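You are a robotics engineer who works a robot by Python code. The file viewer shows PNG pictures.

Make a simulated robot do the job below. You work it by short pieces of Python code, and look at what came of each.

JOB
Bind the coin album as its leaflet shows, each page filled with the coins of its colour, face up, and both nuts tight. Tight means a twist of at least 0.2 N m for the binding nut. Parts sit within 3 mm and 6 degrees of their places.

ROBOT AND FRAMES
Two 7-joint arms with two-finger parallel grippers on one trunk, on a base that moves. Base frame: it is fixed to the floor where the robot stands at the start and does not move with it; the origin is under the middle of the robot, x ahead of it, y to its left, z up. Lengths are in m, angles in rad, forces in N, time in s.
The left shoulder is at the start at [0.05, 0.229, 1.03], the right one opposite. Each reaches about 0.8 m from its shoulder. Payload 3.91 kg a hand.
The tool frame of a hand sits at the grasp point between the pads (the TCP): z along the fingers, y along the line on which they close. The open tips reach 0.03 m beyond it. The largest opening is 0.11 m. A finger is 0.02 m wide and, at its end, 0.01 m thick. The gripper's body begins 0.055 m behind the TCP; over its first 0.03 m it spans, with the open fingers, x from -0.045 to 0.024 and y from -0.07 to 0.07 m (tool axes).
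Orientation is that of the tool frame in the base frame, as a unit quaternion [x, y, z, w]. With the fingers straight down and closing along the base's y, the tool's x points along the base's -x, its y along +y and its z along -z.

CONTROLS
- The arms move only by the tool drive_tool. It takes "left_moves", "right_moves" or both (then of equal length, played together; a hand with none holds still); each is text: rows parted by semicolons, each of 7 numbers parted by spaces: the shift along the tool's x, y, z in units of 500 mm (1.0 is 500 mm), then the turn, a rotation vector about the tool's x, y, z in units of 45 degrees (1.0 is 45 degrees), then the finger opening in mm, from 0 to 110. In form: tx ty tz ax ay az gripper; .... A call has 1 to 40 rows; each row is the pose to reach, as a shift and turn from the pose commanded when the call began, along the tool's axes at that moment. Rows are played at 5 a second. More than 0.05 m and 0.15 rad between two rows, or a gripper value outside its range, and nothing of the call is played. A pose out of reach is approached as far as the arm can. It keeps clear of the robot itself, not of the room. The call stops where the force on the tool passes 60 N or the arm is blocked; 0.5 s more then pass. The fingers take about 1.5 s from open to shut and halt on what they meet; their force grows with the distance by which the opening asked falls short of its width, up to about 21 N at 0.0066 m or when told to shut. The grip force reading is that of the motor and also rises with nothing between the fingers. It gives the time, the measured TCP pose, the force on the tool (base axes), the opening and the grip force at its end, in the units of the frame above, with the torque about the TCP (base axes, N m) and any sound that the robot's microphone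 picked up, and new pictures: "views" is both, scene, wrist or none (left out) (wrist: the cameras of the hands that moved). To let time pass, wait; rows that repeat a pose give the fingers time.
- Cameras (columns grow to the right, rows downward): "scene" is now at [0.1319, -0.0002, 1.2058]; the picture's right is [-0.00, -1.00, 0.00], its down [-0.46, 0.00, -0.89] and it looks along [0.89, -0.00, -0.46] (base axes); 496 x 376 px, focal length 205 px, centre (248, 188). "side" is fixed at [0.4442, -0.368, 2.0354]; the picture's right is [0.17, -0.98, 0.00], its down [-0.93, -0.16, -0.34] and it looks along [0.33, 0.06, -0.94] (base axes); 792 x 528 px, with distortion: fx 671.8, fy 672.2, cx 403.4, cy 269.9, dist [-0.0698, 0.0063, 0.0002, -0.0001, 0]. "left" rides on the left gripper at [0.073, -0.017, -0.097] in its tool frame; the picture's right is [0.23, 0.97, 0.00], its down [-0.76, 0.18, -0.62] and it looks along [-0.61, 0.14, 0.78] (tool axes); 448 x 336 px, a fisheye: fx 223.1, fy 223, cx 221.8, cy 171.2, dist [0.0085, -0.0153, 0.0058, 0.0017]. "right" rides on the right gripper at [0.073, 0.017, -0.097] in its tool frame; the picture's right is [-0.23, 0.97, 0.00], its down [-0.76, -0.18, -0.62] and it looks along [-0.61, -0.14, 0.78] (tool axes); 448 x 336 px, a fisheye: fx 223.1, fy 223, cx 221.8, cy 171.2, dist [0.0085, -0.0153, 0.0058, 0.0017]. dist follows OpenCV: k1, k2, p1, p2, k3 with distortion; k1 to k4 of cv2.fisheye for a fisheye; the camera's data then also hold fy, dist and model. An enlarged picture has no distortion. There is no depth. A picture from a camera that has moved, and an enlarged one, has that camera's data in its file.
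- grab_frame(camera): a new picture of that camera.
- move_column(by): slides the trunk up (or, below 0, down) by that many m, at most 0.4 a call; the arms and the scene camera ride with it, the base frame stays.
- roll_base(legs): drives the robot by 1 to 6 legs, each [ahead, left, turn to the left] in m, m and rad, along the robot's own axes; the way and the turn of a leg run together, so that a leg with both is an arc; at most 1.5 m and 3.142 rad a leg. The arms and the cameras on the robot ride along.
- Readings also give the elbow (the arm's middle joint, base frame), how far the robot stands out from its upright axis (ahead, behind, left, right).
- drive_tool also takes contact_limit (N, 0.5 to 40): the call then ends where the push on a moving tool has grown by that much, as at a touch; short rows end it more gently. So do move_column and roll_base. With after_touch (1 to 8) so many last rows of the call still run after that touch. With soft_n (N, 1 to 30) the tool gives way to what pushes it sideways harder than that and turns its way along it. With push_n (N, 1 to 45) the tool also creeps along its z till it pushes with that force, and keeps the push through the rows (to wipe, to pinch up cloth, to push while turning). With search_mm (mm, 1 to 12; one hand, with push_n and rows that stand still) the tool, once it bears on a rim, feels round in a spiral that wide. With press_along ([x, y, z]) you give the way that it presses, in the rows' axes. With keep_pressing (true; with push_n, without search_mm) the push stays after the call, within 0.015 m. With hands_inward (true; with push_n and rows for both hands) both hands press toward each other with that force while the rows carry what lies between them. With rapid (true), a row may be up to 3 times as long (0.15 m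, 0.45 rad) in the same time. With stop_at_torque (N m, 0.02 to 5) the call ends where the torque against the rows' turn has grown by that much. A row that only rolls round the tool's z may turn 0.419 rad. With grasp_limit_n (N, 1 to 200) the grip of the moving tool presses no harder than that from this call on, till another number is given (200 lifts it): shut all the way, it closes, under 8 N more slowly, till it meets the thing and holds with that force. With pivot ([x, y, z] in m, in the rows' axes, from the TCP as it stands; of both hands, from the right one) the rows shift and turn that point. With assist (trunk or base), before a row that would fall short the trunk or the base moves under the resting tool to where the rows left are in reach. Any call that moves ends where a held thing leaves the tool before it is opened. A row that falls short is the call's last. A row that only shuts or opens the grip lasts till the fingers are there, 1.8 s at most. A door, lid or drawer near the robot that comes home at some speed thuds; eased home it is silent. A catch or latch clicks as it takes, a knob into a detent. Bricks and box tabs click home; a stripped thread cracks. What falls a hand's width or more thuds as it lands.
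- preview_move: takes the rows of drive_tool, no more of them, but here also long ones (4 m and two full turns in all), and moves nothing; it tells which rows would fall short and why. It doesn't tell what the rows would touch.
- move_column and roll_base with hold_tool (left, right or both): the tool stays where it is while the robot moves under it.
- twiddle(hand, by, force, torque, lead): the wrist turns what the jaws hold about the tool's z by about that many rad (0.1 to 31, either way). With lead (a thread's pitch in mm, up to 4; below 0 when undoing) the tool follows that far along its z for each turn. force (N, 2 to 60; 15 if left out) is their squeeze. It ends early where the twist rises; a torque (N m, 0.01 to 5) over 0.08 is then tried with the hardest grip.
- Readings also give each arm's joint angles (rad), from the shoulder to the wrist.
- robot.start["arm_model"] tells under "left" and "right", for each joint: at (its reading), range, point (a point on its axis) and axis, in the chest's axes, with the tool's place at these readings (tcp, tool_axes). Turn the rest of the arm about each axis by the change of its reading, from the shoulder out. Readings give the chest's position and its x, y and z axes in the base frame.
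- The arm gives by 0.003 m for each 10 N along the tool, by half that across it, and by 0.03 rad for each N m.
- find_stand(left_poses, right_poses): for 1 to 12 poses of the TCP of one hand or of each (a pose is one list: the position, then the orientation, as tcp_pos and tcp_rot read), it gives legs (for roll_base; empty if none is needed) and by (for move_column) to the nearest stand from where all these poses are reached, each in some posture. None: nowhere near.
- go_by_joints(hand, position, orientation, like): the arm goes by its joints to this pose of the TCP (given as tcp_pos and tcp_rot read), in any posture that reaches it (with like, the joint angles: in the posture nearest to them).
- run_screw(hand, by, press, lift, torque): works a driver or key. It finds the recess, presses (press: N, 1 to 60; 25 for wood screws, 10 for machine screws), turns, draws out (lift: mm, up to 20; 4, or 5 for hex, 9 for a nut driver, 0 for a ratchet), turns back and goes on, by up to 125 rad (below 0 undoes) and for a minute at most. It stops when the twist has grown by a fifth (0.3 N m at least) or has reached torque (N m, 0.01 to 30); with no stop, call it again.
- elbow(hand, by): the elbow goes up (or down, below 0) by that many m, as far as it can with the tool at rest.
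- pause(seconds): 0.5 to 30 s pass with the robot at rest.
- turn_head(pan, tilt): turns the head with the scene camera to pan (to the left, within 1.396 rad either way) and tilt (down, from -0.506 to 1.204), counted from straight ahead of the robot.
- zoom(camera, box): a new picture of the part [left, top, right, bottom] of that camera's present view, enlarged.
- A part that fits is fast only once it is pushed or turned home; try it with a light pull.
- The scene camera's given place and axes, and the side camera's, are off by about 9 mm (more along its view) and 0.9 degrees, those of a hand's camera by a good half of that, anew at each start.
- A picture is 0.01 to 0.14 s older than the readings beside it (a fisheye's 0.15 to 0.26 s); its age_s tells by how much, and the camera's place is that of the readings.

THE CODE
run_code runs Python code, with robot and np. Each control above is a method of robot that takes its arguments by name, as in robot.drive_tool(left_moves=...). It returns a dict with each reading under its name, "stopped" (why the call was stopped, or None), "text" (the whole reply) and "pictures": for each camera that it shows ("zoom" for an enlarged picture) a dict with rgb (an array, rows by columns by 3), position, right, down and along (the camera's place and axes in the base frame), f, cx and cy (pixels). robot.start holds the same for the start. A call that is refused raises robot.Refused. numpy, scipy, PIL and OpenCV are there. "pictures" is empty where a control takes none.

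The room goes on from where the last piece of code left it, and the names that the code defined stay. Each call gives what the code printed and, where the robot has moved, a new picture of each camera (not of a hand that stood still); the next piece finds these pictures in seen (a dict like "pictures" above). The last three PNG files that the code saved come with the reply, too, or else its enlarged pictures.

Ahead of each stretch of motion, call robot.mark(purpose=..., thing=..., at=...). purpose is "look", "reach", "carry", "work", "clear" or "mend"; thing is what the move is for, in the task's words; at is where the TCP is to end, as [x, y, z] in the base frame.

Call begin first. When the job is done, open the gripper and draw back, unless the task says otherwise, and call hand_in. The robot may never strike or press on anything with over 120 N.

Request:
begin()

```text
The code runs in /workdir/runs/start0.
t: 0.0
left_tcp_pos: [0.4985, 0.1056, 1.1107]
left_tcp_rot: [-0.001, 1.0, -0.001, 0.001]
left_wrist_force: [0.3, 0.5, 0.0]
left_wrist_torque: [0.0, 0.02, 0.03]
left_gripper_width: 0.1102
left_grip_force: 0.1
left_joint angles: [2.037, 0.314, -1.426, 1.121, -1.271, 2.011, -2.236]
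left_elbow: [0.3176, 0.3063, 1.1678]
right_tcp_pos: [0.3729, -0.3024, 1.1908]
right_tcp_rot: [-0.001, 1.0, 0.001, 0.001]
right_wrist_force: [0.0, -0.1, 0.4]
right_wrist_torque: [-0.03, -0.03, -0.01]
right_gripper_width: 0.1099
right_grip_force: 0.1
right_joint angles: [-0.25, 2.428, 0.768, 1.454, -0.733, 1.925, -2.648]
right_elbow: [0.1236, -0.4204, 1.262]
trunk travel left (down, up): [-0.25, 0.253]
robot x, y, heading: [-0.002, -0.0031, 0.006]
stands out: [0.546, 0.295, 0.374, 0.495]
chest position: [0.0008, 0.0008, 1.0306]
chest axes: [[1.0, 0.0, 0.0], [0.0, 1.0, 0.0], [0.0, 0.0, 1.0]]
head pan, tilt: [-0.002, 0.482]
at 0 s; pictures: scene, right, left, side
```

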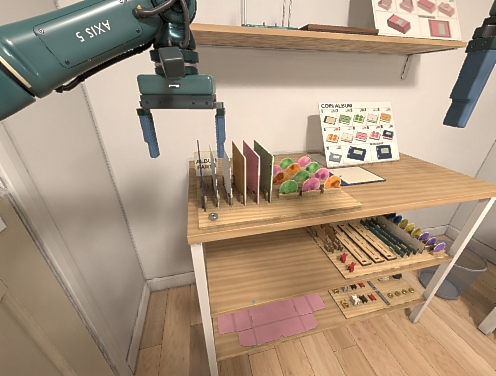

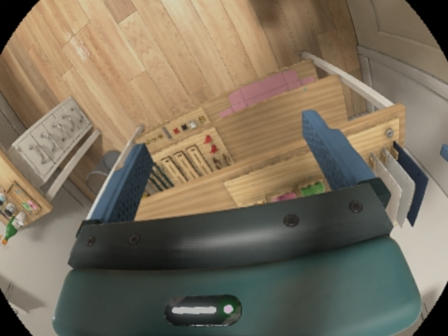

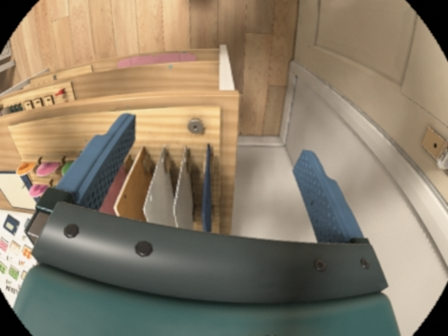

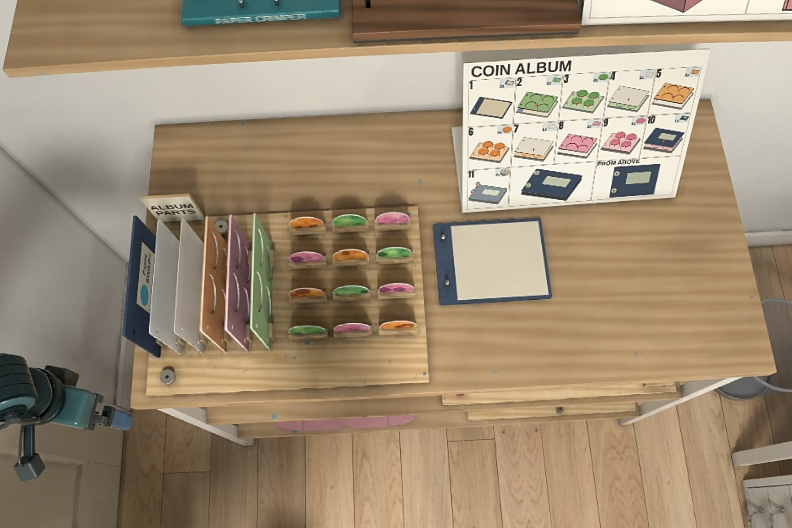

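```python
from PIL import Image
import json
def sv(r,name,key='zoom'):
    p=r['pictures'][key]
    Image.fromarray(p['rgb']).save(name)
    return p
print({k:(v if k not in('pictures','text') else None) for k,v in robot.start.items()})
for k,v in robot.start['pictures'].items(): print(k,{a:b for a,b in v.items() if a!='rgb'})
z1=sv(robot.zoom(camera='side',box=[455,45,715,215]),'a.png')
z2=sv(robot.zoom(camera='side',box=[460,55,590,145]),'b.png')
z3=sv(robot.zoom(camera='side',box=[580,45,715,135]),'c.png')
print(z1['rgb'].shape)
```

```text
{'stopped': None, 'text': None, 't': 0.0, 'left_tcp_pos': [0.4985, 0.1056, 1.1107], 'left_tcp_rot': [-0.001, 1.0, -0.001, 0.001], 'left_wrist_force': [0.3, 0.5, 0.0], 'left_wrist_torque': [0.0, 0.02, 0.03], 'left_gripper_width': 0.1102, 'left_grip_force': 0.1, 'left_joint angles': [2.037, 0.314, -1.426, 1.121, -1.271, 2.011, -2.236], 'left_elbow': [0.3176, 0.3063, 1.1678], 'right_tcp_pos': [0.3729, -0.3024, 1.1908], 'right_tcp_rot': [-0.001, 1.0, 0.001, 0.001], 'right_wrist_force': [0.0, -0.1, 0.4], 'right_wrist_torque': [-0.03, -0.03, -0.01], 'right_gripper_width': 0.1099, 'right_grip_force': 0.1, 'right_joint angles': [-0.25, 2.428, 0.768, 1.454, -0.733, 1.925, -2.648], 'right_elbow': [0.1236, -0.4204, 1.262], 'trunk travel left (down, up)': [-0.25, 0.253], 'robot x, y, heading': [-0.002, -0.0031, 0.006], 'stands out': [0.546, 0.295, 0.374, 0.495], 'chest position': [0.0008, 0.0008, 1.0306], 'chest axes': [[1.0, 0.0, 0.0], [0.0, 1.0, 0.0], [0.0, 0.0, 1.0]], 'head pan, tilt': [-0.002, 0.482], 'pictures': None, 'arm_model': {'left': {'at': [2.03697, 0.31503, -1.42558, 1.12085, -1.27025, 2.00992, -2.23559], 'range': [[-1.15192, 2.96706], [-0.40143, 2.56563], [-2.56563, 2.56563], [0.03491, 2.51327], [-2.86234, 2.86234], [-2.00713, 2.00713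], [-3.00197, 3.00197]], 'point': [[0.05, 0.1646, 0.0], [0.05, 0.229, 0.0], [0.129, 0.2578, 0.0397], [0.3175, 0.3062, 0.1378], [0.3845, 0.2516, 0.1841], [0.4982, 0.1063, 0.2711], [0.4983, 0.1063, 0.2161]], 'axis': [[0.0, -1.0, 0.0], [-0.4494, 0.0, 0.8933], [-0.8493, -0.3098, -0.4273], [0.4848, -0.1376, -0.8637], [-0.5575, 0.7123, -0.4264], [0.7872, 0.6166, 0.0009], [-0.0015, 0.0005, 1.0]], 'slides': [False, False, False, False, False, False, False], 'tcp': [0.4985, 0.1062, 0.0811], 'tool_axes': [[-1.0, 0.0003, -0.0015], [0.0003, 1.0, -0.0005], [0.0015, -0.0005, -1.0]]}, 'right': {'at': [-0.25028, 2.42775, 0.76812, 1.45351, -0.73304, 1.92423, -2.64732], 'range': [[-1.15192, 2.96706], [-0.40143, 2.56563], [-2.56563, 2.56563], [0.03491, 2.51327], [-2.86234, 2.86234], [-2.00713, 2.00713], [-3.00197, 3.00197]], 'point': [[0.05, -0.1646, 0.0], [0.05, -0.229, 0.0], [0.0674, -0.2899, 0.0681], [0.1242, -0.4215, 0.2323], [0.2053, -0.393, 0.2794], [0.3738, -0.3022, 0.3501], [0.3738, -0.3022, 0.2951]], 'axis': [[0.0, -1.0, 0.0], [-0.9688, 0.0, 0.2477], [0.1872, -0.6548, 0.7323], [-0.5565, 0.5436, 0.6283], [0.8258, 0.4449, 0.3465], [-0.4746, 0.8802, 0.0009], [-0.0001, 0.0009, -1.0]], 'slides': [False, False, False, False, False, False, False], 'tcp': [0.3738, -0.3021, 0.1601], 'tool_axes': [[-1.0, -0.0001, 0.0001], [-0.0001, 1.0, 0.0009], [-0.0001, 0.0009, -1.0]]}}}
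scene {'position': array([ 1.3190e-01, -2.0000e-04,  1.2058e+00]), 'right': array([-0.002, -1.   ,  0.   ]), 'down': array([-0.4638,  0.0009, -0.886 ]), 'along': array([ 0.886 , -0.0017, -0.4638]), 'f': 204.7, 'cx': 248.0, 'cy': 188.0, 'age_s': 0.018}
right {'position': array([ 0.3016, -0.2854,  1.2884]), 'right': array([0.227 , 0.9739, 0.    ]), 'down': array([ 0.7624, -0.1777,  0.6222]), 'along': array([ 0.606 , -0.1412, -0.7828]), 'f': 223.1, 'cx': 221.8, 'cy': 171.2, 'fy': 223.0, 'dist': array([ 0.0085, -0.0153,  0.0058,  0.0017]), 'model': 'fisheye', 'age_s': 0.21}
left {'position': array([0.4249, 0.0909, 1.2079]), 'right': array([-0.2267,  0.9739, -0.0015]), 'down': array([0.761 , 0.1781, 0.6238]), 'along': array([ 0.6079,  0.1403, -0.7815]), 'f': 223.1, 'cx': 221.8, 'cy': 171.2, 'fy': 223.0, 'dist': array([ 0.0085, -0.0153,  0.0058,  0.0017]), 'model': 'fisheye', 'age_s': 0.222}
side {'position': array([ 0.4442, -0.368 ,  2.0354]), 'right': array([ 0.1749, -0.9846,  0.    ]), 'down': array([-0.9277, -0.1648, -0.335 ]), 'along': array([ 0.3298,  0.0586, -0.9422]), 'f': 671.8, 'cx': 403.4, 'cy': 269.9, 'fy': 672.2, 'dist': array([-0.0698,  0.0063,  0.0002, -0.0001,  0.    ]), 'model': 'radial', 'age_s': 0.026}
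(524, 792, 3)
at 0 s; pictures: a.png, b.png, c.png
```

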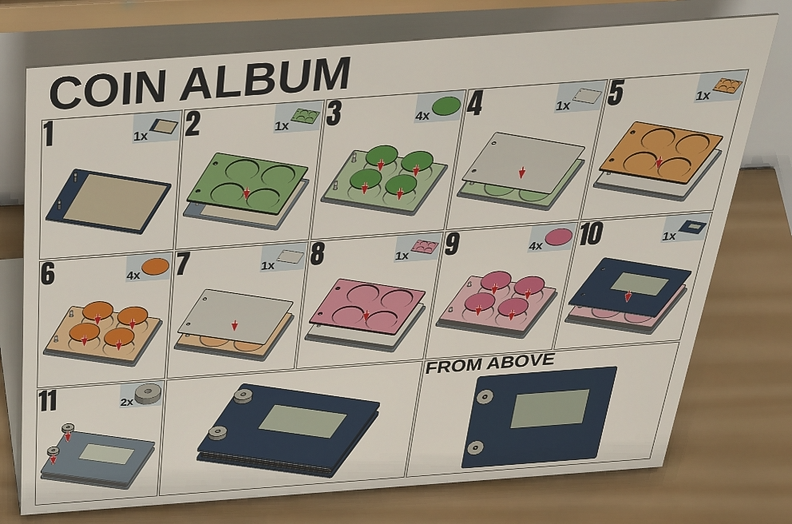

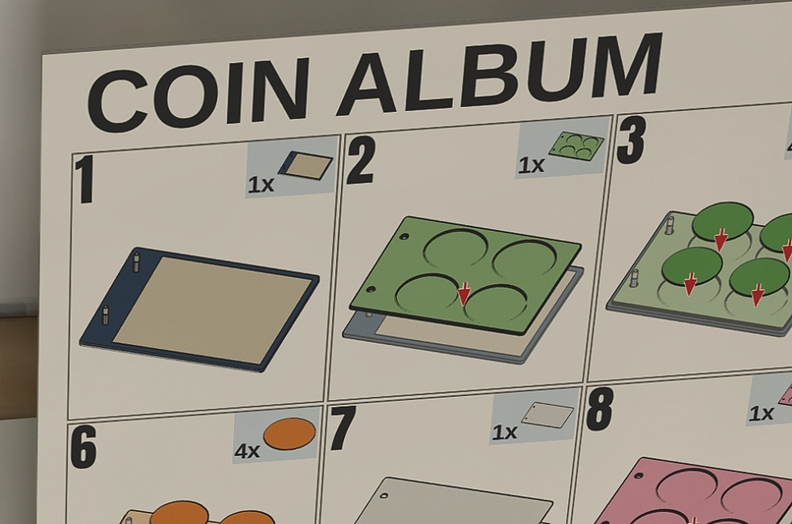

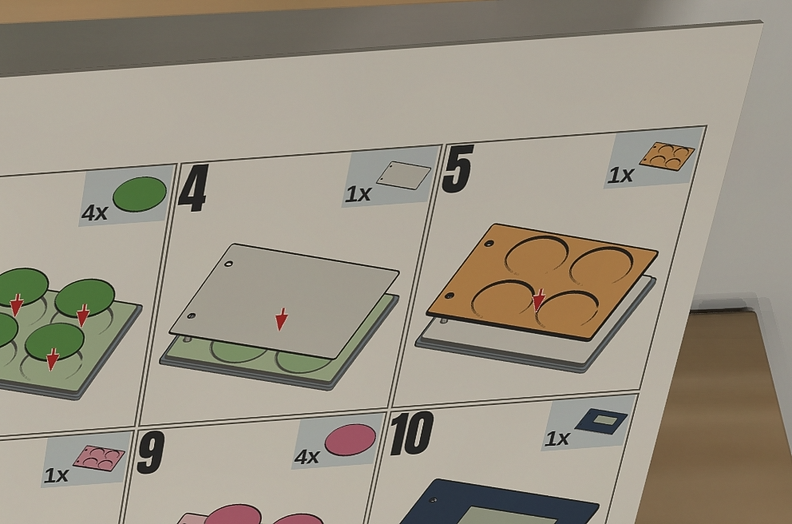

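```python
z1=sv(robot.zoom(camera='side',box=[110,185,290,395]),'a.png')
z2=sv(robot.zoom(camera='side',box=[275,195,435,350]),'b.png')
z3=sv(robot.zoom(camera='side',box=[425,205,565,315]),'c.png')
for z in (z1,z2,z3): print({a:b for a,b in z.items() if a!='rgb'}, z['rgb'].shape)
```

```text
{'position': array([ 0.4442, -0.368 ,  2.0354]), 'right': array([ 0.1749, -0.9846,  0.    ]), 'down': array([-0.9277, -0.1648, -0.335 ]), 'along': array([ 0.3298,  0.0586, -0.9422]), 'f': 1650.9, 'cx': 901.8, 'cy': 211.6, 'age_s': 0.026} (524, 792, 3)
{'position': array([ 0.4442, -0.368 ,  2.0354]), 'right': array([ 0.1749, -0.9846,  0.    ]), 'down': array([-0.9277, -0.1648, -0.335 ]), 'along': array([ 0.3298,  0.0586, -0.9422]), 'f': 2263.7, 'cx': 559.7, 'cy': 253.0, 'age_s': 0.026} (524, 792, 3)
{'position': array([ 0.4442, -0.368 ,  2.0354]), 'right': array([ 0.1749, -0.9846,  0.    ]), 'down': array([-0.9277, -0.1648, -0.335 ]), 'along': array([ 0.3298,  0.0586, -0.9422]), 'f': 3186.5, 'cx': -40.4, 'cy': 309.0, 'age_s': 0.026} (524, 792, 3)
at 0 s; pictures: a.png, b.png, c.png
```

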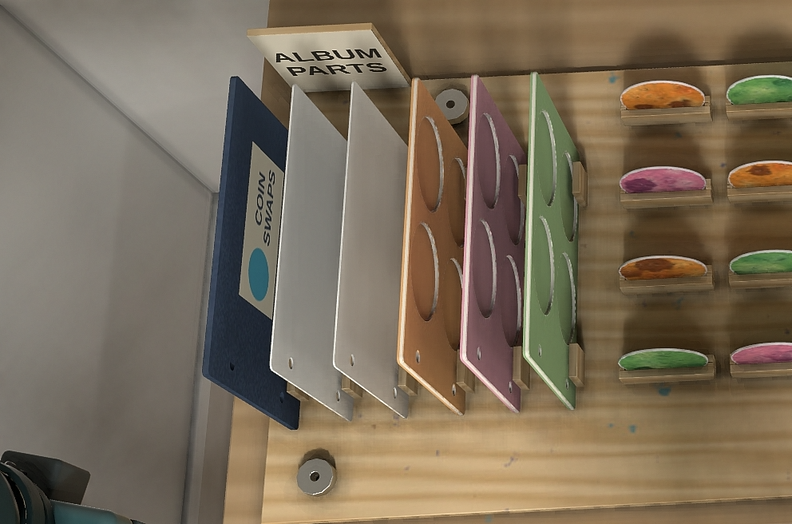

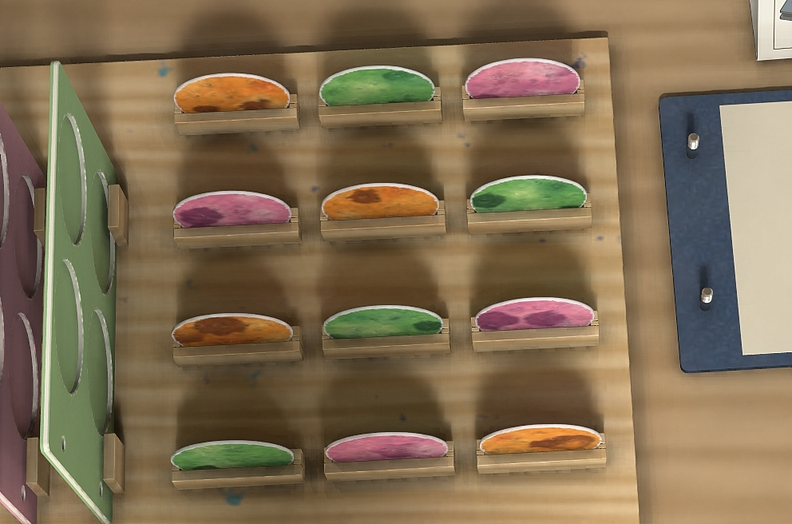

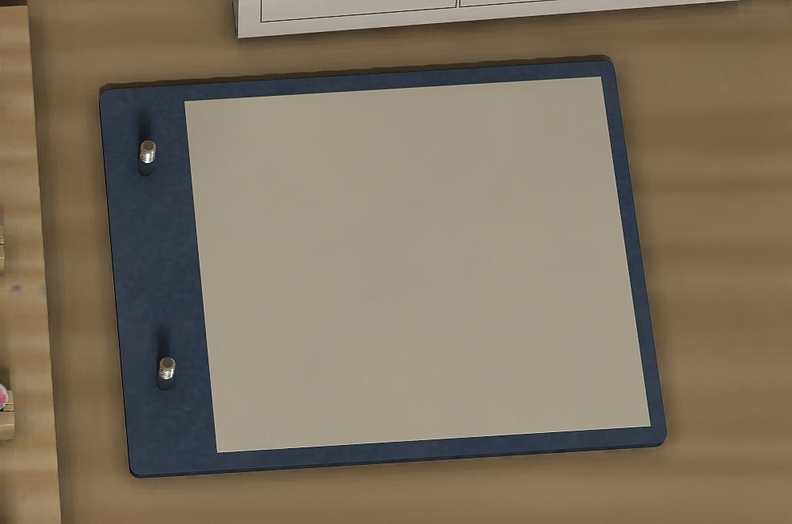

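```python
y1=sv(robot.zoom(camera='scene',box=[188,135,288,225]),'a.png')
y2=sv(robot.zoom(camera='scene',box=[265,145,348,208]),'b.png')
y3=sv(robot.zoom(camera='scene',box=[315,140,398,202]),'c.png')
for z in (y1,y2,y3): print({a:b for a,b in z.items() if a!='rgb'}, z['rgb'].shape)
```

```text
{'position': array([ 1.3190e-01, -2.0000e-04,  1.2058e+00]), 'right': array([-0.002, -1.   ,  0.   ]), 'down': array([-0.4638,  0.0009, -0.886 ]), 'along': array([ 0.886 , -0.0017, -0.4638]), 'f': 855.1, 'cx': 289.8, 'cy': 221.4, 'age_s': 0.018} (376, 496, 3)
{'position': array([ 1.3190e-01, -2.0000e-04,  1.2058e+00]), 'right': array([-0.002, -1.   ,  0.   ]), 'down': array([-0.4638,  0.0009, -0.886 ]), 'along': array([ 0.886 , -0.0017, -0.4638]), 'f': 1221.5, 'cx': -101.1, 'cy': 256.6, 'age_s': 0.018} (376, 496, 3)
{'position': array([ 1.3190e-01, -2.0000e-04,  1.2058e+00]), 'right': array([-0.002, -1.   ,  0.   ]), 'down': array([-0.4638,  0.0009, -0.886 ]), 'along': array([ 0.886 , -0.0017, -0.4638]), 'f': 1223.1, 'cx': -400.4, 'cy': 289.6, 'age_s': 0.018} (376, 496, 3)
at 0 s; pictures: a.png, b.png, c.png
```

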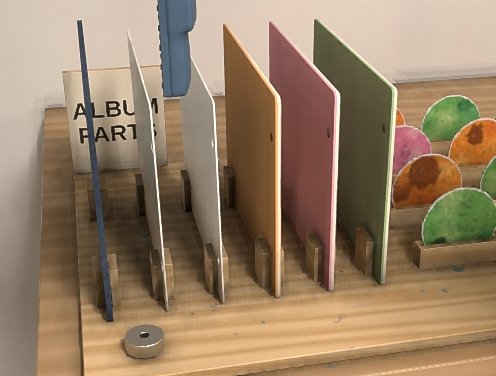

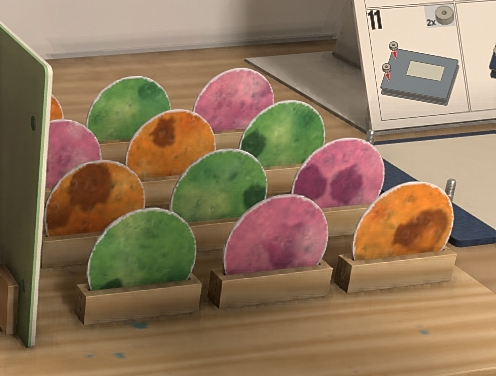

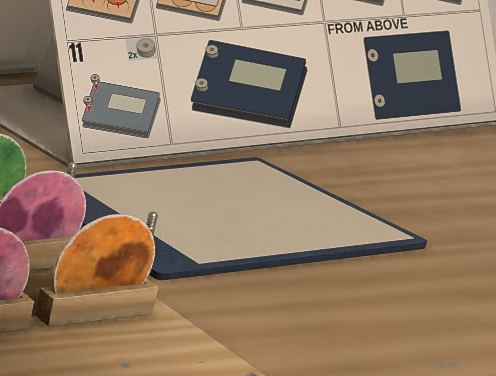

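```python
import cv2
from scipy.spatial.transform import Rotation as Rot
np.set_printoptions(precision=4,suppress=True,linewidth=160)
def ray(p,u,v):
    fx=p['f']; fy=p.get('fy',fx)
    if 'dist' in p and p.get('model')=='fisheye':
        K=np.array([[fx,0,p['cx']],[0,fy,p['cy']],[0,0,1.]])
        xy=cv2.fisheye.undistortPoints(np.array([[[u,v]]],float),K,np.array(p['dist'],float))[0,0]
    elif 'dist' in p:
        K=np.array([[fx,0,p['cx']],[0,fy,p['cy']],[0,0,1.]])
        xy=cv2.undistortPoints(np.array([[[u,v]]],float),K,np.array(p['dist'],float))[0,0]
    else: xy=np.array([(u-p['cx'])/fx,(v-p['cy'])/fy])
    d=np.array(p['along'])+xy[0]*np.array(p['right'])+xy[1]*np.array(p['down'])
    return np.array(p['position'],float),d/np.linalg.norm(d)
def tri(*obs):
    A=np.zeros((3,3));b=np.zeros(3);rs=[]
    for p,u,v in obs:
        o,d=ray(p,u,v);M=np.eye(3)-np.outer(d,d);A+=M;b+=M@o;rs.append((o,M))
    X=np.linalg.solve(A,b)
    return X,[round(float(np.linalg.norm(M@(X-o))),4) for o,M in rs]
def onz(p,u,v,z):
    o,d=ray(p,u,v);return o+d*(z-o[2])/d[2]
def proj(p,X):
    X=np.atleast_2d(X)-np.array(p['position'])
    c=np.stack([X@np.array(p['right']),X@np.array(p['down']),X@np.array(p['along'])],1)
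    fx=p['f']; fy=p.get('fy',fx);K=np.array([[fx,0,p['cx']],[0,fy,p['cy']],[0,0,1.]])
    if p.get('model')=='fisheye':
        return cv2.fisheye.projectPoints(c[None].astype(float),np.zeros(3),np.zeros(3),K,np.array(p['dist'],float))[0][0]
    if 'dist' in p: return cv2.projectPoints(c,np.zeros(3),np.zeros(3),K,np.array(p['dist'],float))[0][:,0]
    return np.stack([fx*c[:,0]/c[:,2]+p['cx'],fy*c[:,1]/c[:,2]+p['cy']],1)
print('nut1',tri((z1,316,474),(y1,144,334)))
for n,a,b in [('green far top',(533,73),(317,20)),('green near top',(526,357),(394,87)),('green near bot',(574,409),(382,283)),
 ('pink far top',(474,76),(272,22)),('pink near top',(464,360),(336,91)),('pink near bot',(518,411),(330,290)),
 ('or far top',(415,79),(226,24)),('or near top',(401,362),(277,96)),('or near bot',(461,414),(277,297)),
 ('s2 far',(353,82),(177,28)),('s2 near top',(334,367),(214,100)),('s2 near bot',(406,418),(222,303)),
 ('s1 far',(294,85),(128,30)),('s1 near top',(272,370),(153,104)),('s1 near bot',(350,421),(167,311)),
 ('cov far',(234,77),(80,20)),('cov near top',(205,375),(88,108)),('cov near bot',(296,429),(110,320))]:
    print(n,tri((z1,*a),(y1,*b)))
print('post near',tri((z3,167,363),(y3,153,213)))
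print('post far',tri((z3,148,146),(y3,72,165)))
print('alb NR',tri((z3,667,441),(y3,428,239)))
print('alb FR',tri((z3,613,60),(y3,260,157)))
print('alb NL',tri((z3,130,474),(y3,160,272)))
for n,a,b in [('g',(232,441),(143,208)),('p',(386,433),(280,194)),('o',(541,425),(411,182))]:
    print(n,tri((z2,*a),(y2,*b)))
S=robot.start['pictures']['side']
for uv in [(131,409),(775,374),(155,124),(710,99)]: print(uv,onz(S,*uv,0.75))
```

```text
nut1 (array([0.5844, 0.0838, 0.8836]), [0.0094, 0.0094])
green far top (array([ 0.8574, -0.033 ,  1.0165]), [0.0088, 0.0088])
green near top (array([ 0.6643, -0.0783,  1.0218]), [0.0098, 0.0098])
green near bot (array([ 0.6663, -0.0792,  0.8701]), [0.0109, 0.0109])
pink far top (array([0.8475, 0.0054, 1.0174]), [0.0086, 0.0086])
pink near top (array([ 0.6549, -0.0401,  1.0223]), [0.0099, 0.0099])
pink near bot (array([ 0.6573, -0.0401,  0.87  ]), [0.0105, 0.0105])
or far top (array([0.8377, 0.0436, 1.0183]), [0.0085, 0.0085])
or near top (array([ 0.6461, -0.0017,  1.0223]), [0.0093, 0.0093])
or near bot (array([ 0.6472, -0.0011,  0.8709]), [0.0098, 0.0098])
s2 far (array([0.828 , 0.0838, 1.0177]), [0.0079, 0.0079])
s2 near top (array([0.6346, 0.0377, 1.024 ]), [0.0086, 0.0086])
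s2 near bot (array([0.6367, 0.037 , 0.8727]), [0.0102, 0.0102])
s1 far (array([0.8183, 0.1222, 1.0186]), [0.0081, 0.0081])
s1 near top (array([0.6252, 0.0746, 1.025 ]), [0.008, 0.008])
s1 near bot (array([0.6269, 0.0751, 0.873 ]), [0.0095, 0.0095])
cov far (array([0.813 , 0.1588, 1.0281]), [0.0081, 0.0081])
cov near top (array([0.6139, 0.1127, 1.0271]), [0.0067, 0.0067])
cov near bot (array([0.6138, 0.1114, 0.8744]), [0.0099, 0.0099])
post near (array([ 0.8466, -0.3682,  0.8821]), [0.0117, 0.0117])
post far (array([ 0.9345, -0.3467,  0.8799]), [0.0118, 0.0118])
alb NR (array([ 0.8598, -0.5635,  0.8569]), [0.0132, 0.0132])
alb FR (array([ 1.0167, -0.5265,  0.8537]), [0.012, 0.012])
alb NL (array([ 0.8075, -0.3614,  0.8593]), [0.0116, 0.0116])
g (array([ 0.709 , -0.1415,  0.9271]), [0.0128, 0.0128])
p (array([ 0.7274, -0.2183,  0.9269]), [0.0122, 0.0122])
o (array([ 0.7459, -0.2957,  0.9259]), [0.0116, 0.0116])
(131, 409) [0.5243 0.1767 0.75  ]
(775, 374) [ 0.8082 -1.0464  0.75  ]
(155, 124) [1.1373 0.3182 0.75  ]
(710, 99) [ 1.4238 -0.9045  0.75  ]
at 0 s; pictures: none, as the robot has not moved
```

```python
a=sv(robot.zoom(camera='scene',box=[120,60,240,165]),'a.png')
b=sv(robot.zoom(camera='side',box=[0,345,150,490]),'b.png')
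c=sv(robot.zoom(camera='left',box=[50,100,170,210]),'c.png')
for z in (a,b,c): print({a:b for a,b in z.items() if a!='rgb'}, z['rgb'].shape)
print(proj(S,[[0.4985,0.1056,1.1107],[0.4985,0.1056-0.055,1.0807],[0.4985,0.1056+0.055,1.0807],[0.4249,0.0909,1.2079]]))
```

```text
{'position': array([ 0.1319, -0.0002,  1.2058]), 'right': array([-0.002, -1.   ,  0.   ]), 'down': array([-0.4638,  0.0009, -0.886 ]), 'along': array([ 0.886 , -0.0017, -0.4638]), 'f': 732.9, 'cx': 491.5, 'cy': 458.4, 'age_s': 0.018} (376, 496, 3)
{'position': array([ 0.4442, -0.368 ,  2.0354]), 'right': array([ 0.1749, -0.9846,  0.    ]), 'down': array([-0.9277, -0.1648, -0.335 ]), 'along': array([ 0.3298,  0.0586, -0.9422]), 'f': 2321.4, 'cx': 1469.3, 'cy': -262.3, 'age_s': 0.026} (524, 792, 3)
{'position': array([0.4249, 0.0909, 1.2079]), 'right': array([-0.2267,  0.9739, -0.0015]), 'down': array([0.761 , 0.1781, 0.6238]), 'along': array([ 0.6079,  0.1403, -0.7815]), 'f': 575.0, 'cx': 583.8, 'cy': 281.1, 'age_s': 0.222} (448, 448, 3)
[[ 75.1661 400.3158]
 [120.639  410.7812]
 [ 49.3941 396.3385]
 [ 31.377  449.4279]]
at 0 s; pictures: a.png, b.png, c.png
```

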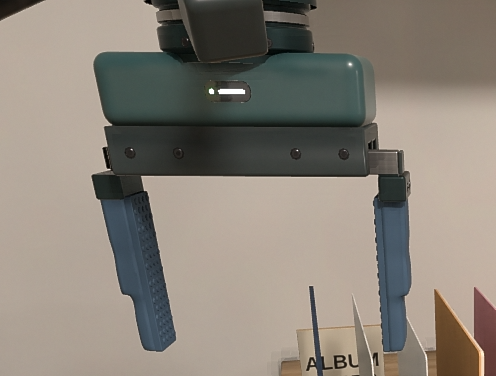

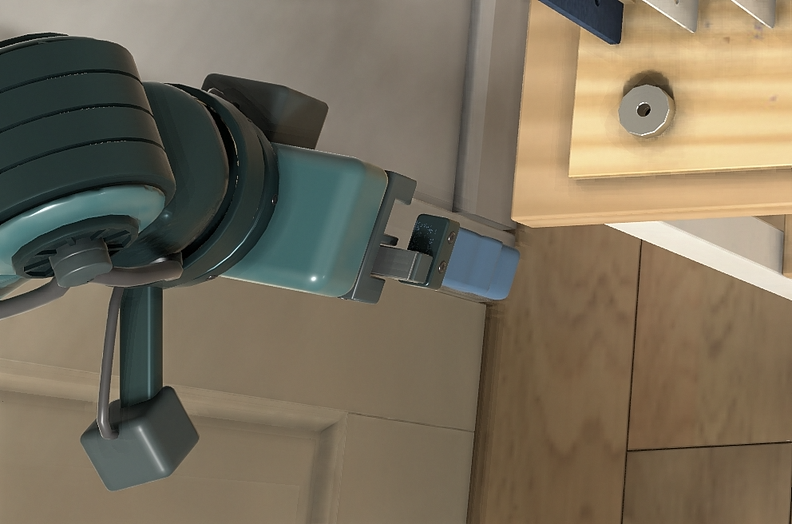

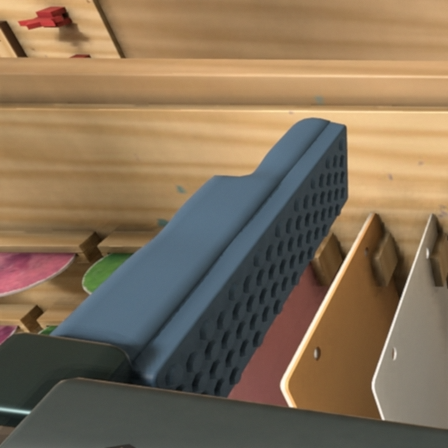

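```python
import time
def mosaic(cam,box,tile,f=None):
    l,t,r,b=box; tw,th=tile
    nx=int(np.ceil((r-l)/(tw*0.9))); ny=int(np.ceil((b-t)/(th*0.9)))
    xs=np.linspace(l,max(l,r-tw),nx) ; ys=np.linspace(t,max(t,b-th),ny)
    T=[robot.zoom(camera=cam,box=[int(x),int(y),int(x)+tw,int(y)+th])['pictures']['zoom'] for y in ys for x in xs]
    if f is None: f=float(np.median([p['f'] for p in T]))
    ex=np.array([[(-p['cx'])/p['f'],(-p['cy'])/p['f'],(p['rgb'].shape[1]-p['cx'])/p['f'],(p['rgb'].shape[0]-p['cy'])/p['f']] for p in T])
    x0,y0=ex[:,0].min(),ex[:,1].min(); x1,y1=ex[:,2].max(),ex[:,3].max()
    W,H=int((x1-x0)*f),int((y1-y0)*f); cx,cy=-x0*f,-y0*f
    acc=np.zeros((H,W,3),np.float32);ws=np.zeros((H,W),np.float32)
    for p in T:
        s=f/p['f']; h,w=p['rgb'].shape[:2]
        M=np.array([[s,0,cx-s*p['cx']+0.5*s-0.5],[0,s,cy-s*p['cy']+0.5*s-0.5]])
        wt=np.minimum.outer(np.minimum(np.arange(h)+1,h-np.arange(h)),np.minimum(np.arange(w)+1,w-np.arange(w))).astype(np.float32)**2
        W_=cv2.warpAffine(wt,M,(W,H))
        acc+=cv2.warpAffine(p['rgb'].astype(np.float32),M,(W,H),flags=cv2.INTER_CUBIC,borderMode=cv2.BORDER_REPLICATE)*W_[...,None]; ws+=W_
    out={k:T[0][k] for k in('position','right','down','along')}
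    out.update(f=f,cx=cx,cy=cy,rgb=np.clip(acc/np.maximum(ws,1e-6)[...,None],0,255).astype(np.uint8),cam=cam)
    return out
t0=time.time()
M_scene0=mosaic('scene',[180,92,430,245],(83,63))
print(M_scene0['rgb'].shape,M_scene0['f'],time.time()-t0)
Image.fromarray(M_scene0['rgb']).save('a.png')
```

```text
(913, 1492, 3) 1221.5 9.445493698120117
at 0 s; pictures: a.png
```

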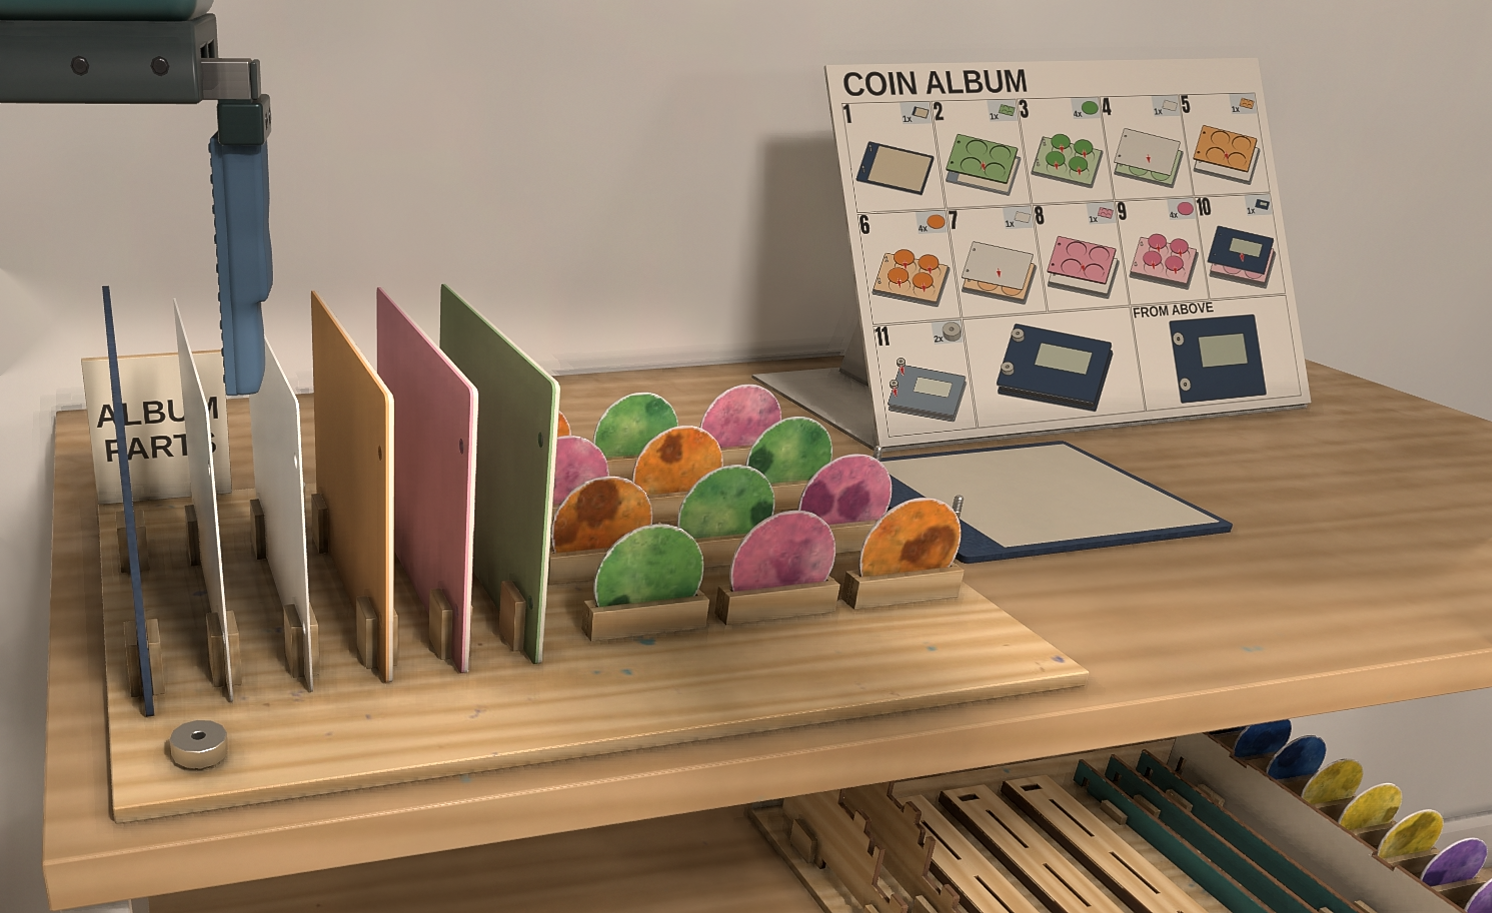

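```python
t0=time.time()
M_side0=mosaic('side',[115,45,720,415],(132,88))
print(M_side0['rgb'].shape,M_side0['f'],time.time()-t0)
Image.fromarray(M_side0['rgb']).save('side0.png')
im=Image.fromarray(M_side0['rgb']); im.resize((im.width//3,im.height//3),Image.LANCZOS).save('a.png')
```

```text
(2213, 3631, 3) 3931.55 66.97905564308167
at 0 s; pictures: a.png
```

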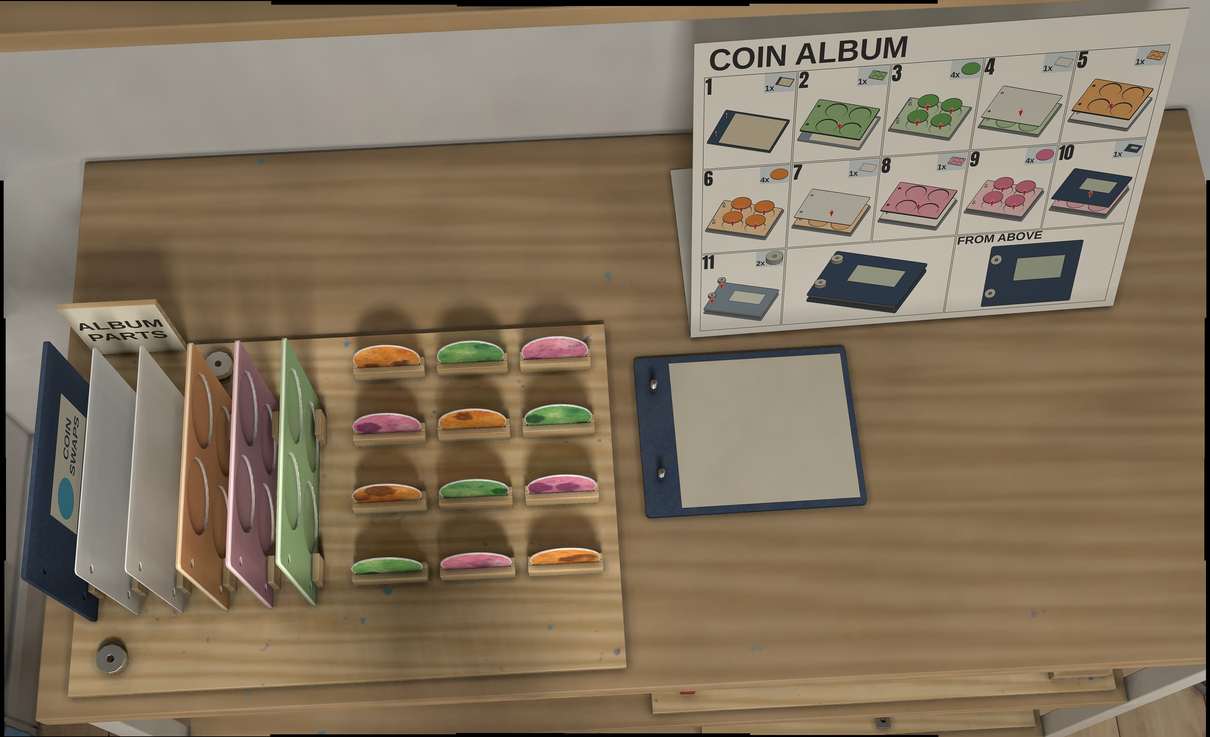

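```python
def crop(p,box,s=1,name=None,grid=0,pts=None,lines=None):
    from PIL import ImageDraw
    l,t,r,b=[int(v) for v in box]
    im=Image.fromarray(p['rgb']).crop((l,t,r,b)).resize((int((r-l)*s),int((b-t)*s)),Image.BICUBIC)
    d=ImageDraw.Draw(im)
    if grid:
        for x in range((l//grid+1)*grid,r,grid):
            d.line([((x-l+.5)*s,0),((x-l+.5)*s,6)],fill=(255,255,0)); d.text(((x-l)*s+2,6),str(x),fill=(255,255,0))
        for y in range((t//grid+1)*grid,b,grid):
            d.line([(0,(y-t+.5)*s),(6,(y-t+.5)*s)],fill=(255,255,0)); d.text((8,(y-t)*s-4),str(y),fill=(255,255,0))
    if pts is not None:
        for u,v in np.atleast_2d(pts):
            x,y=(u-l+.5)*s,(v-t+.5)*s; d.line([(x-4,y),(x+4,y)],fill=(255,0,0)); d.line([(x,y-4),(x,y+4)],fill=(255,0,0))
    if lines is not None:
        for L in lines:
            d.line([((u-l+.5)*s,(v-t+.5)*s) for u,v in L],fill=(0,255,255))
    if name: im.save(name)
    return im
crop(M_side0,[180,1400,1320,2080],1.1,'a.png',grid=100)
crop(M_side0,[1500,1000,2100,1780],1.4,'b.png',grid=100)
crop(M_scene0,[340,380,1000,700],2,'c.png',grid=50)
```

```text
at 0 s; pictures: a.png, b.png, c.png
```

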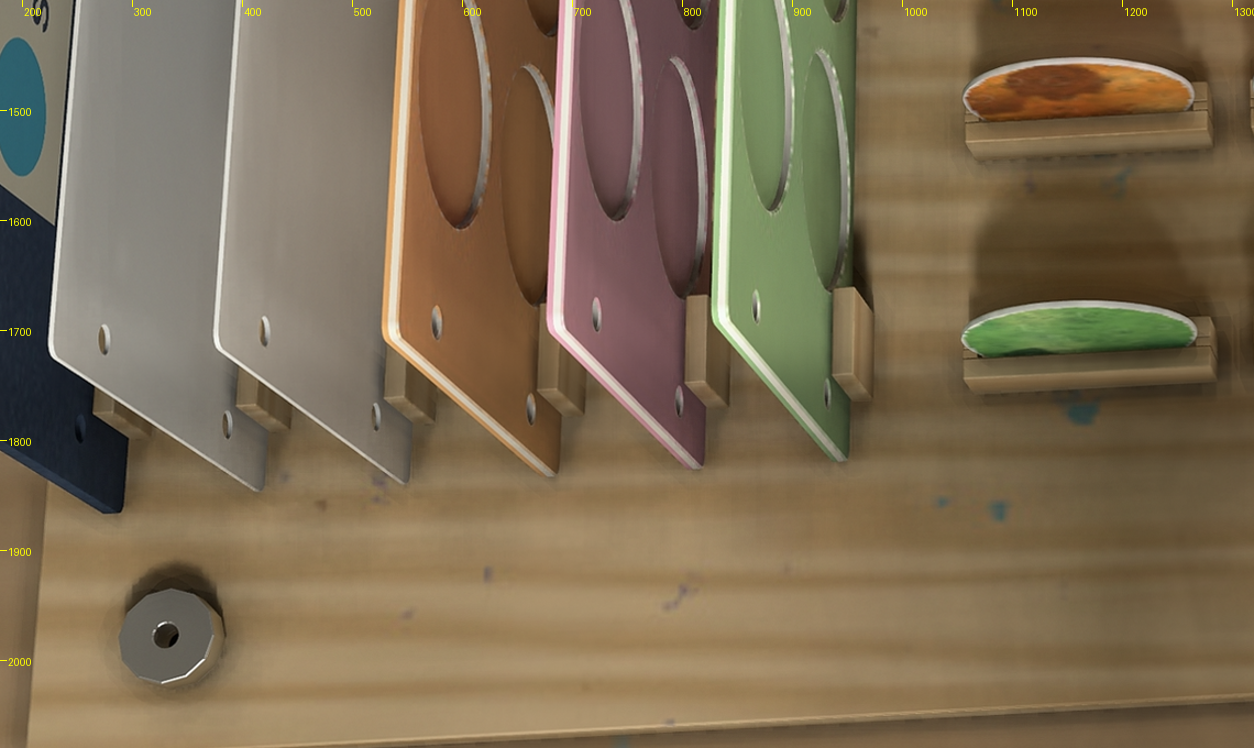

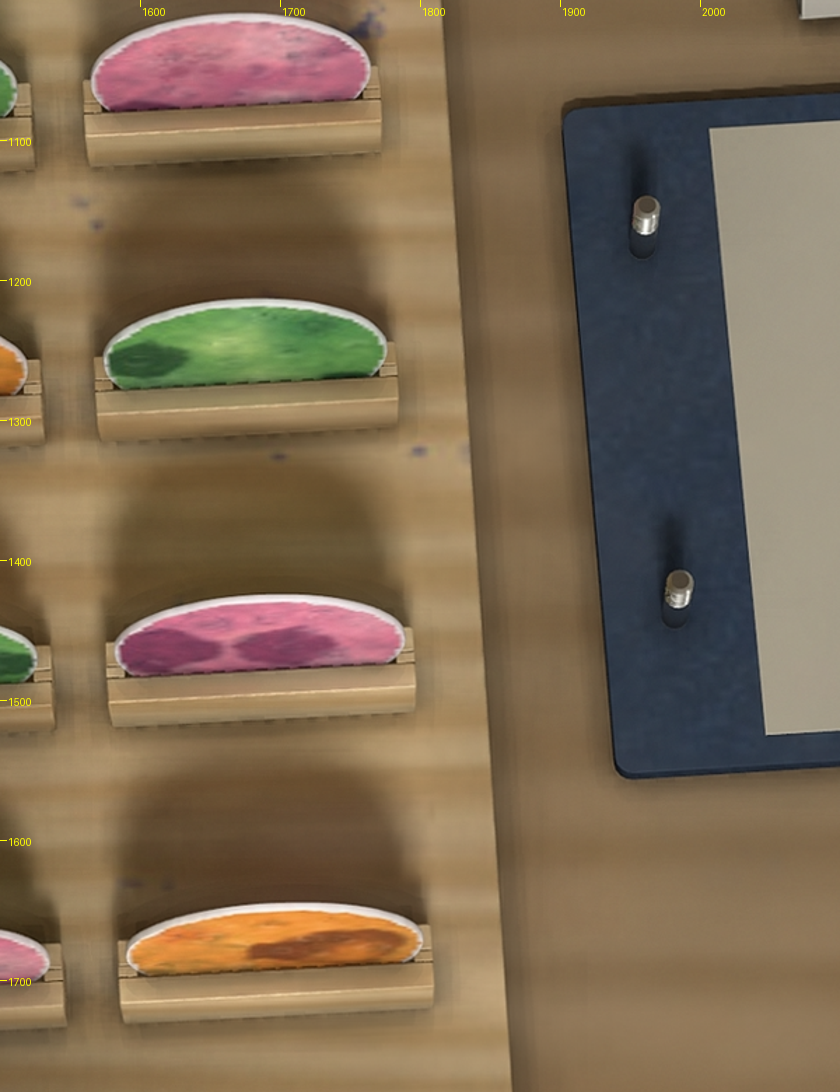

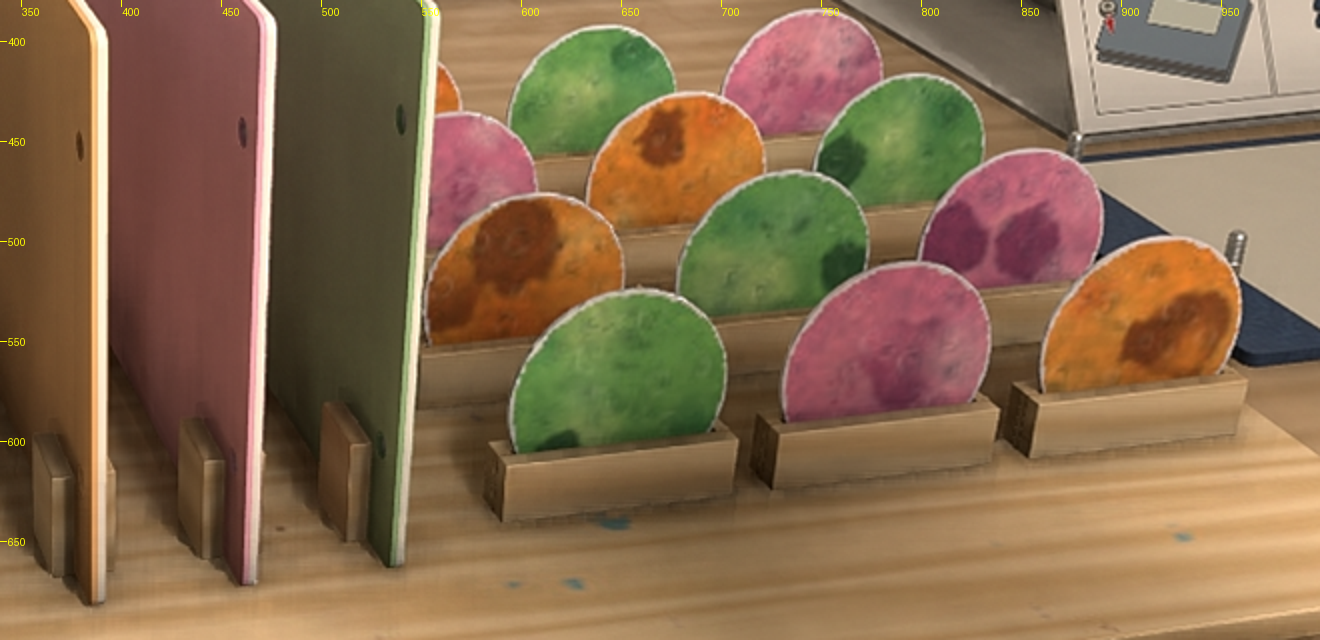

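```python
from scipy.optimize import least_squares
AM=robot.start['arm_model']
def fk(h,q,full=False):
    m=AM[h];R=np.eye(3);t=np.zeros(3);P=[]
    for i in range(7):
        p=np.array(m['point'][i]);a=np.array(m['axis'][i]);a=a/np.linalg.norm(a)
        P.append(R@p+t)
        Ri=Rot.from_rotvec(a*(q[i]-m['at'][i])).as_matrix()
        t=R@(p-Ri@p)+t;R=R@Ri
    pos=R@np.array(m['tcp'])+t;Rt=R@np.array(m['tool_axes']).T
    return (pos,Rt,np.array(P)) if full else (pos,Rt)
def ik(h,pos,R,q0,w=0.002,margin=0.03):
    rg=np.array(AM[h]['range']);lo=rg[:,0]+margin;hi=rg[:,1]-margin
    q0=np.clip(q0,lo+1e-4,hi-1e-4)
    def f(q):
        p,Rq=fk(h,q)
        return np.r_[p-pos,0.3*Rot.from_matrix(R.T@Rq).as_rotvec(),w*(q-q0)]
    s=least_squares(f,q0,bounds=(lo,hi),xtol=1e-6,ftol=1e-8,max_nfev=60)
    return s.x,np.linalg.norm(s.fun[:6])
YAW=np.radians(13.4)
Rz=lambda a:Rot.from_euler('z',a).as_matrix()
RT=Rz(YAW)
def T(p): return np.asarray(p)@RT      # base -> table axes
def B(p): return np.asarray(p)@RT.T    # table -> base
for uv in [(131,409),(775,374),(155,124),(710,99)]: print('table',T(onz(S,*uv,0.853)))
for n,p in dict(nut=(0.5844,0.0838,0.8836),gft=(0.8574,-0.033,1.0165),gnt=(0.6643,-0.0783,1.0218),cov=(0.6139,0.1127,1.0271),pn=(0.8466,-0.3682,0.8821),pf=(0.9345,-0.3467,0.8799),NR=(0.8598,-0.5635,0.8569),FR=(1.0167,-0.5265,0.8537),NL=(0.8075,-0.3614,0.8593),g=(0.709,-0.1415,0.9271),o=(0.7459,-0.2957,0.9259),sidecam=S['position']).items(): print(n,T(p))
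print('leaflet',[T(tri((M_side0,*a),(M_scene0,*b))[0]) for a,b in [((2075,1010),(878,446)),((3342,918),(1310,403)),((2085,130),(825,66)),((3570,25),(1257,59))]])
print('coin row4',T(tri((M_side0,1670,1010),(M_scene0,748,384))[0]))
print('nut2',T(onz(M_side0,657,1090,0.88)))
for h in('left','right'):
    P=np.array(AM[h]['point']);print(np.linalg.norm(P[3]-P[1]),np.linalg.norm(P[5]-P[3]),np.linalg.norm(np.array(AM[h]['tcp'])-P[5]))
```

```text
table [0.5346 0.0094 0.853 ]
table [ 0.5279 -1.1455  0.853 ]
table [1.1133 0.0054 0.853 ]
table [ 1.109  -1.1498  0.853 ]
nut [ 0.5879 -0.0539  0.8836]
gft [ 0.8264 -0.2308  1.0165]
gnt [ 0.6281 -0.2301  1.0218]
cov [ 0.6233 -0.0326  1.0271]
pn [ 0.7382 -0.5544  0.8821]
pf [ 0.8287 -0.5538  0.8799]
NR [ 0.7058 -0.7474  0.8569]
FR [ 0.867  -0.7478  0.8537]
NL [ 0.7018 -0.5387  0.8593]
g [ 0.6569 -0.302   0.9271]
o [ 0.6571 -0.4605  0.9259]
sidecam [ 0.3468 -0.4609  2.0354]
leaflet [array([ 0.8859, -0.5961,  0.8555]), array([ 0.9004, -1.022 ,  0.8495]), array([ 1.0375, -0.5922,  1.1123]), array([ 1.0543, -1.018 ,  1.1084])]
coin row4 [ 0.8605 -0.4628  0.9244]
nut2 [ 0.864  -0.1479  0.88  ]
0.3106524263545997 0.3006349780048888 0.1900002631577125
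0.31068501734071435 0.300681708788546 0.19000002631578766
at 0 s; pictures: none, as the robot has not moved
```

```python
d2r=np.radians
def axes(x,z):
    z=np.array(z,float);z/=np.linalg.norm(z);x=np.array(x,float);x-=z*(x@z);x/=np.linalg.norm(x)
    return np.stack([x,np.cross(z,x),z],1)
def R_pick(al=55): a=d2r(al);return axes([-np.sin(a),0,-np.cos(a)],[np.cos(a),0,-np.sin(a)])
def R_place(psi=0,el=35): e=d2r(el);return Rz(d2r(psi))@axes([np.sin(e),0,np.cos(e)],[np.cos(e),0,-np.sin(e)])
def page_frame(th): t=d2r(th);u=np.array([0,-np.cos(t),np.sin(t)]);v=np.array([1.,0,0]);return np.stack([u,v,np.cross(u,v)],1)
def grip_in_page(phi,cam):  # tool axes in page axes
    p=d2r(phi);z=np.array([-np.cos(p),np.sin(p),0]);x=cam*np.array([np.sin(p),np.cos(p),0]);return axes(x,z)
rng=np.random.default_rng(0)
def sols(h,pos,R,n=10):
    rg=np.array(AM[h]['range']);out=[]
    for k in range(n):
        q0=rng.uniform(rg[:,0],rg[:,1])*0.5+0.5*np.array([0.8,0.8,0,1.2,0,0,0]); q0[6]=rng.uniform(-3,3)
        q,e=ik(h,pos,R,q0,w=0.0005)
        if e<0.001: out.append(q)
    return out
def report(name,h,pos,R,st,n=10):
    ss=sols(h,np.array(pos)-st,R,n)
    if not ss: print('  ',name,'none');return
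    rg=np.array(AM[h]['range'])
    mg=[np.min(np.minimum(q-rg[:,0],rg[:,1]-q)) for q in ss];q=ss[int(np.argmax(mg))]
    print('  ',name,len(ss),'margin %.2f'%max(mg),np.round(q,2),'elbow',np.round(fk(h,q,True)[2][3]+st,2))
for st in [np.array([0.16,-0.52,1.10]),np.array([0.16,-0.52,1.2])]:
    print(st)
    for phi in(0,25):
      for cam in(-1,1):
        F=page_frame(12);Rt=F@grip_in_page(phi,cam)
        pos=np.array([0.783,-0.554,0.88])+F@np.array([0.168,0,0])-0.03*Rt[:,2]
        report(f'page phi{phi} cam{cam}','right',pos,Rt,st)
    for c in[(0.657,-0.302),(0.86,-0.302),(0.657,-0.46),(0.86,-0.46)]:
        report(f'pick{c}','right',np.array([*c,0.895])-0.025*R_pick()[:,2],R_pick(),st)
    for psi in(0,45):
        report(f'place{psi}','right',np.array([0.82,-0.70,0.87])-0.025*R_place(psi)[:,2],R_place(psi),st)
    for y in(-0.03,-0.23):
        report(f'Lpage{y}','left',np.array([0.71,y,1.03]),R_pick(60),st)
    report('nut1','left',np.array([0.588,-0.054,0.90]),R_pick(90),st)
    report('nut2','left',np.array([0.864,-0.148,0.90]),R_pick(90),st)
    for x in(0.738,0.829):
        report('post L','left',np.array([x,-0.554,0.91]),R_pick(90),st)
        report('post R','right',np.array([x,-0.554,0.91]),R_pick(90),st)
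```

```text
[ 0.16 -0.52  1.1 ]
   page phi0 cam-1 none
   page phi0 cam1 none
   page phi25 cam-1 10 margin 0.82 [ 0.68  0.54 -0.25  1.19  1.85 -1.19  0.25] elbow [ 0.39 -0.9   0.9 ]
   page phi25 cam1 9 margin 1.16 [ 1.15  0.89 -1.34  1.19 -0.28  0.82 -0.18] elbow [ 0.4  -0.98  1.02]
   pick(0.657, -0.302) none
   pick(0.86, -0.302) none
   pick(0.657, -0.46) 10 margin 0.45 [ 1.81  0.04 -1.91  1.69 -1.99  1.29 -1.37] elbow [ 0.51 -0.74  1.17]
   pick(0.86, -0.46) 8 margin 0.13 [ 1.59 -0.27 -1.84  0.49 -1.79  1.03 -2.24] elbow [ 0.5  -0.65  1.1 ]
   place0 7 margin 0.89 [ 1.39  0.68 -1.66  1.62  0.46 -0.96 -1.78] elbow [ 0.46 -0.93  1.05]
   place45 10 margin 1.07 [ 0.91  0.67 -0.79  1.34 -1.74  0.85 -0.49] elbow [ 0.42 -0.93  0.96]
   Lpage-0.03 10 margin 0.60 [ 1.43  1.22 -1.06  1.41  1.38 -1.41  0.15] elbow [ 0.33 -0.01  1.09]
   Lpage-0.23 8 margin 0.54 [ 1.6   0.99 -1.31  1.76 -1.86  1.47 -2.4 ] elbow [ 0.4  -0.04  1.11]
   nut1 9 margin 0.34 [ 1.02  1.32 -0.94  1.64  1.45 -1.67  0.27] elbow [0.29 0.01 1.06]
   nut2 none
   post L 7 margin 0.26 [ 1.63 -0.14 -1.75  0.66  1.75 -1.51  0.79] elbow [ 0.51 -0.35  1.12]
   post R 7 margin 0.50 [ 1.65  0.1  -1.73  0.93 -1.42  1.49 -2.32] elbow [ 0.52 -0.76  1.12]
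   post L none
   post R none
[ 0.16 -0.52  1.2 ]
   page phi0 cam-1 none
   page phi0 cam1 none
   page phi25 cam-1 5 margin 0.70 [ 0.62  0.36 -0.05  0.93  1.69 -1.3  -0.04] elbow [ 0.4  -0.86  0.97]
   page phi25 cam1 9 margin 0.90 [ 0.76  0.64 -0.76  0.93 -0.75  1.02 -0.19] elbow [ 0.4  -0.92  1.02]
   pick(0.657, -0.302) none
   pick(0.86, -0.302) none
   pick(0.657, -0.46) 10 margin 0.46 [ 1.46  0.05 -1.87  1.61 -2.32  1.34 -1.39] elbow [ 0.52 -0.75  1.16]
   pick(0.86, -0.46) none
   place0 7 margin 1.01 [ 1.11  0.61 -1.55  1.45  0.22 -0.86 -1.73] elbow [ 0.45 -0.91  1.08]
   place45 10 margin 1.11 [ 1.1   0.71 -1.44  1.15 -1.14  0.42 -0.84] elbow [ 0.43 -0.94  1.09]
   Lpage-0.03 9 margin 0.81 [ 1.08  1.24 -0.95  1.46  1.32 -1.19  0.17] elbow [ 0.32 -0.    1.16]
   Lpage-0.23 6 margin 0.59 [ 1.13  0.96 -1.01  1.8   1.02 -1.42  0.73] elbow [ 0.39 -0.05  1.13]
   nut1 8 margin 0.39 [ 0.48  1.13 -0.47  1.57  1.18 -1.62  0.19] elbow [ 0.29 -0.01  1.08]
   nut2 none
   post L 8 margin 0.21 [ 1.37 -0.19 -1.52  0.54  1.39 -1.45  0.74] elbow [ 0.5  -0.37  1.14]
   post R 7 margin 0.47 [ 1.37  0.07 -1.54  0.86 -1.74  1.45 -2.35] elbow [ 0.51 -0.75  1.14]
   post L none
   post R none
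at 0 s; pictures: none, as the robot has not moved
```

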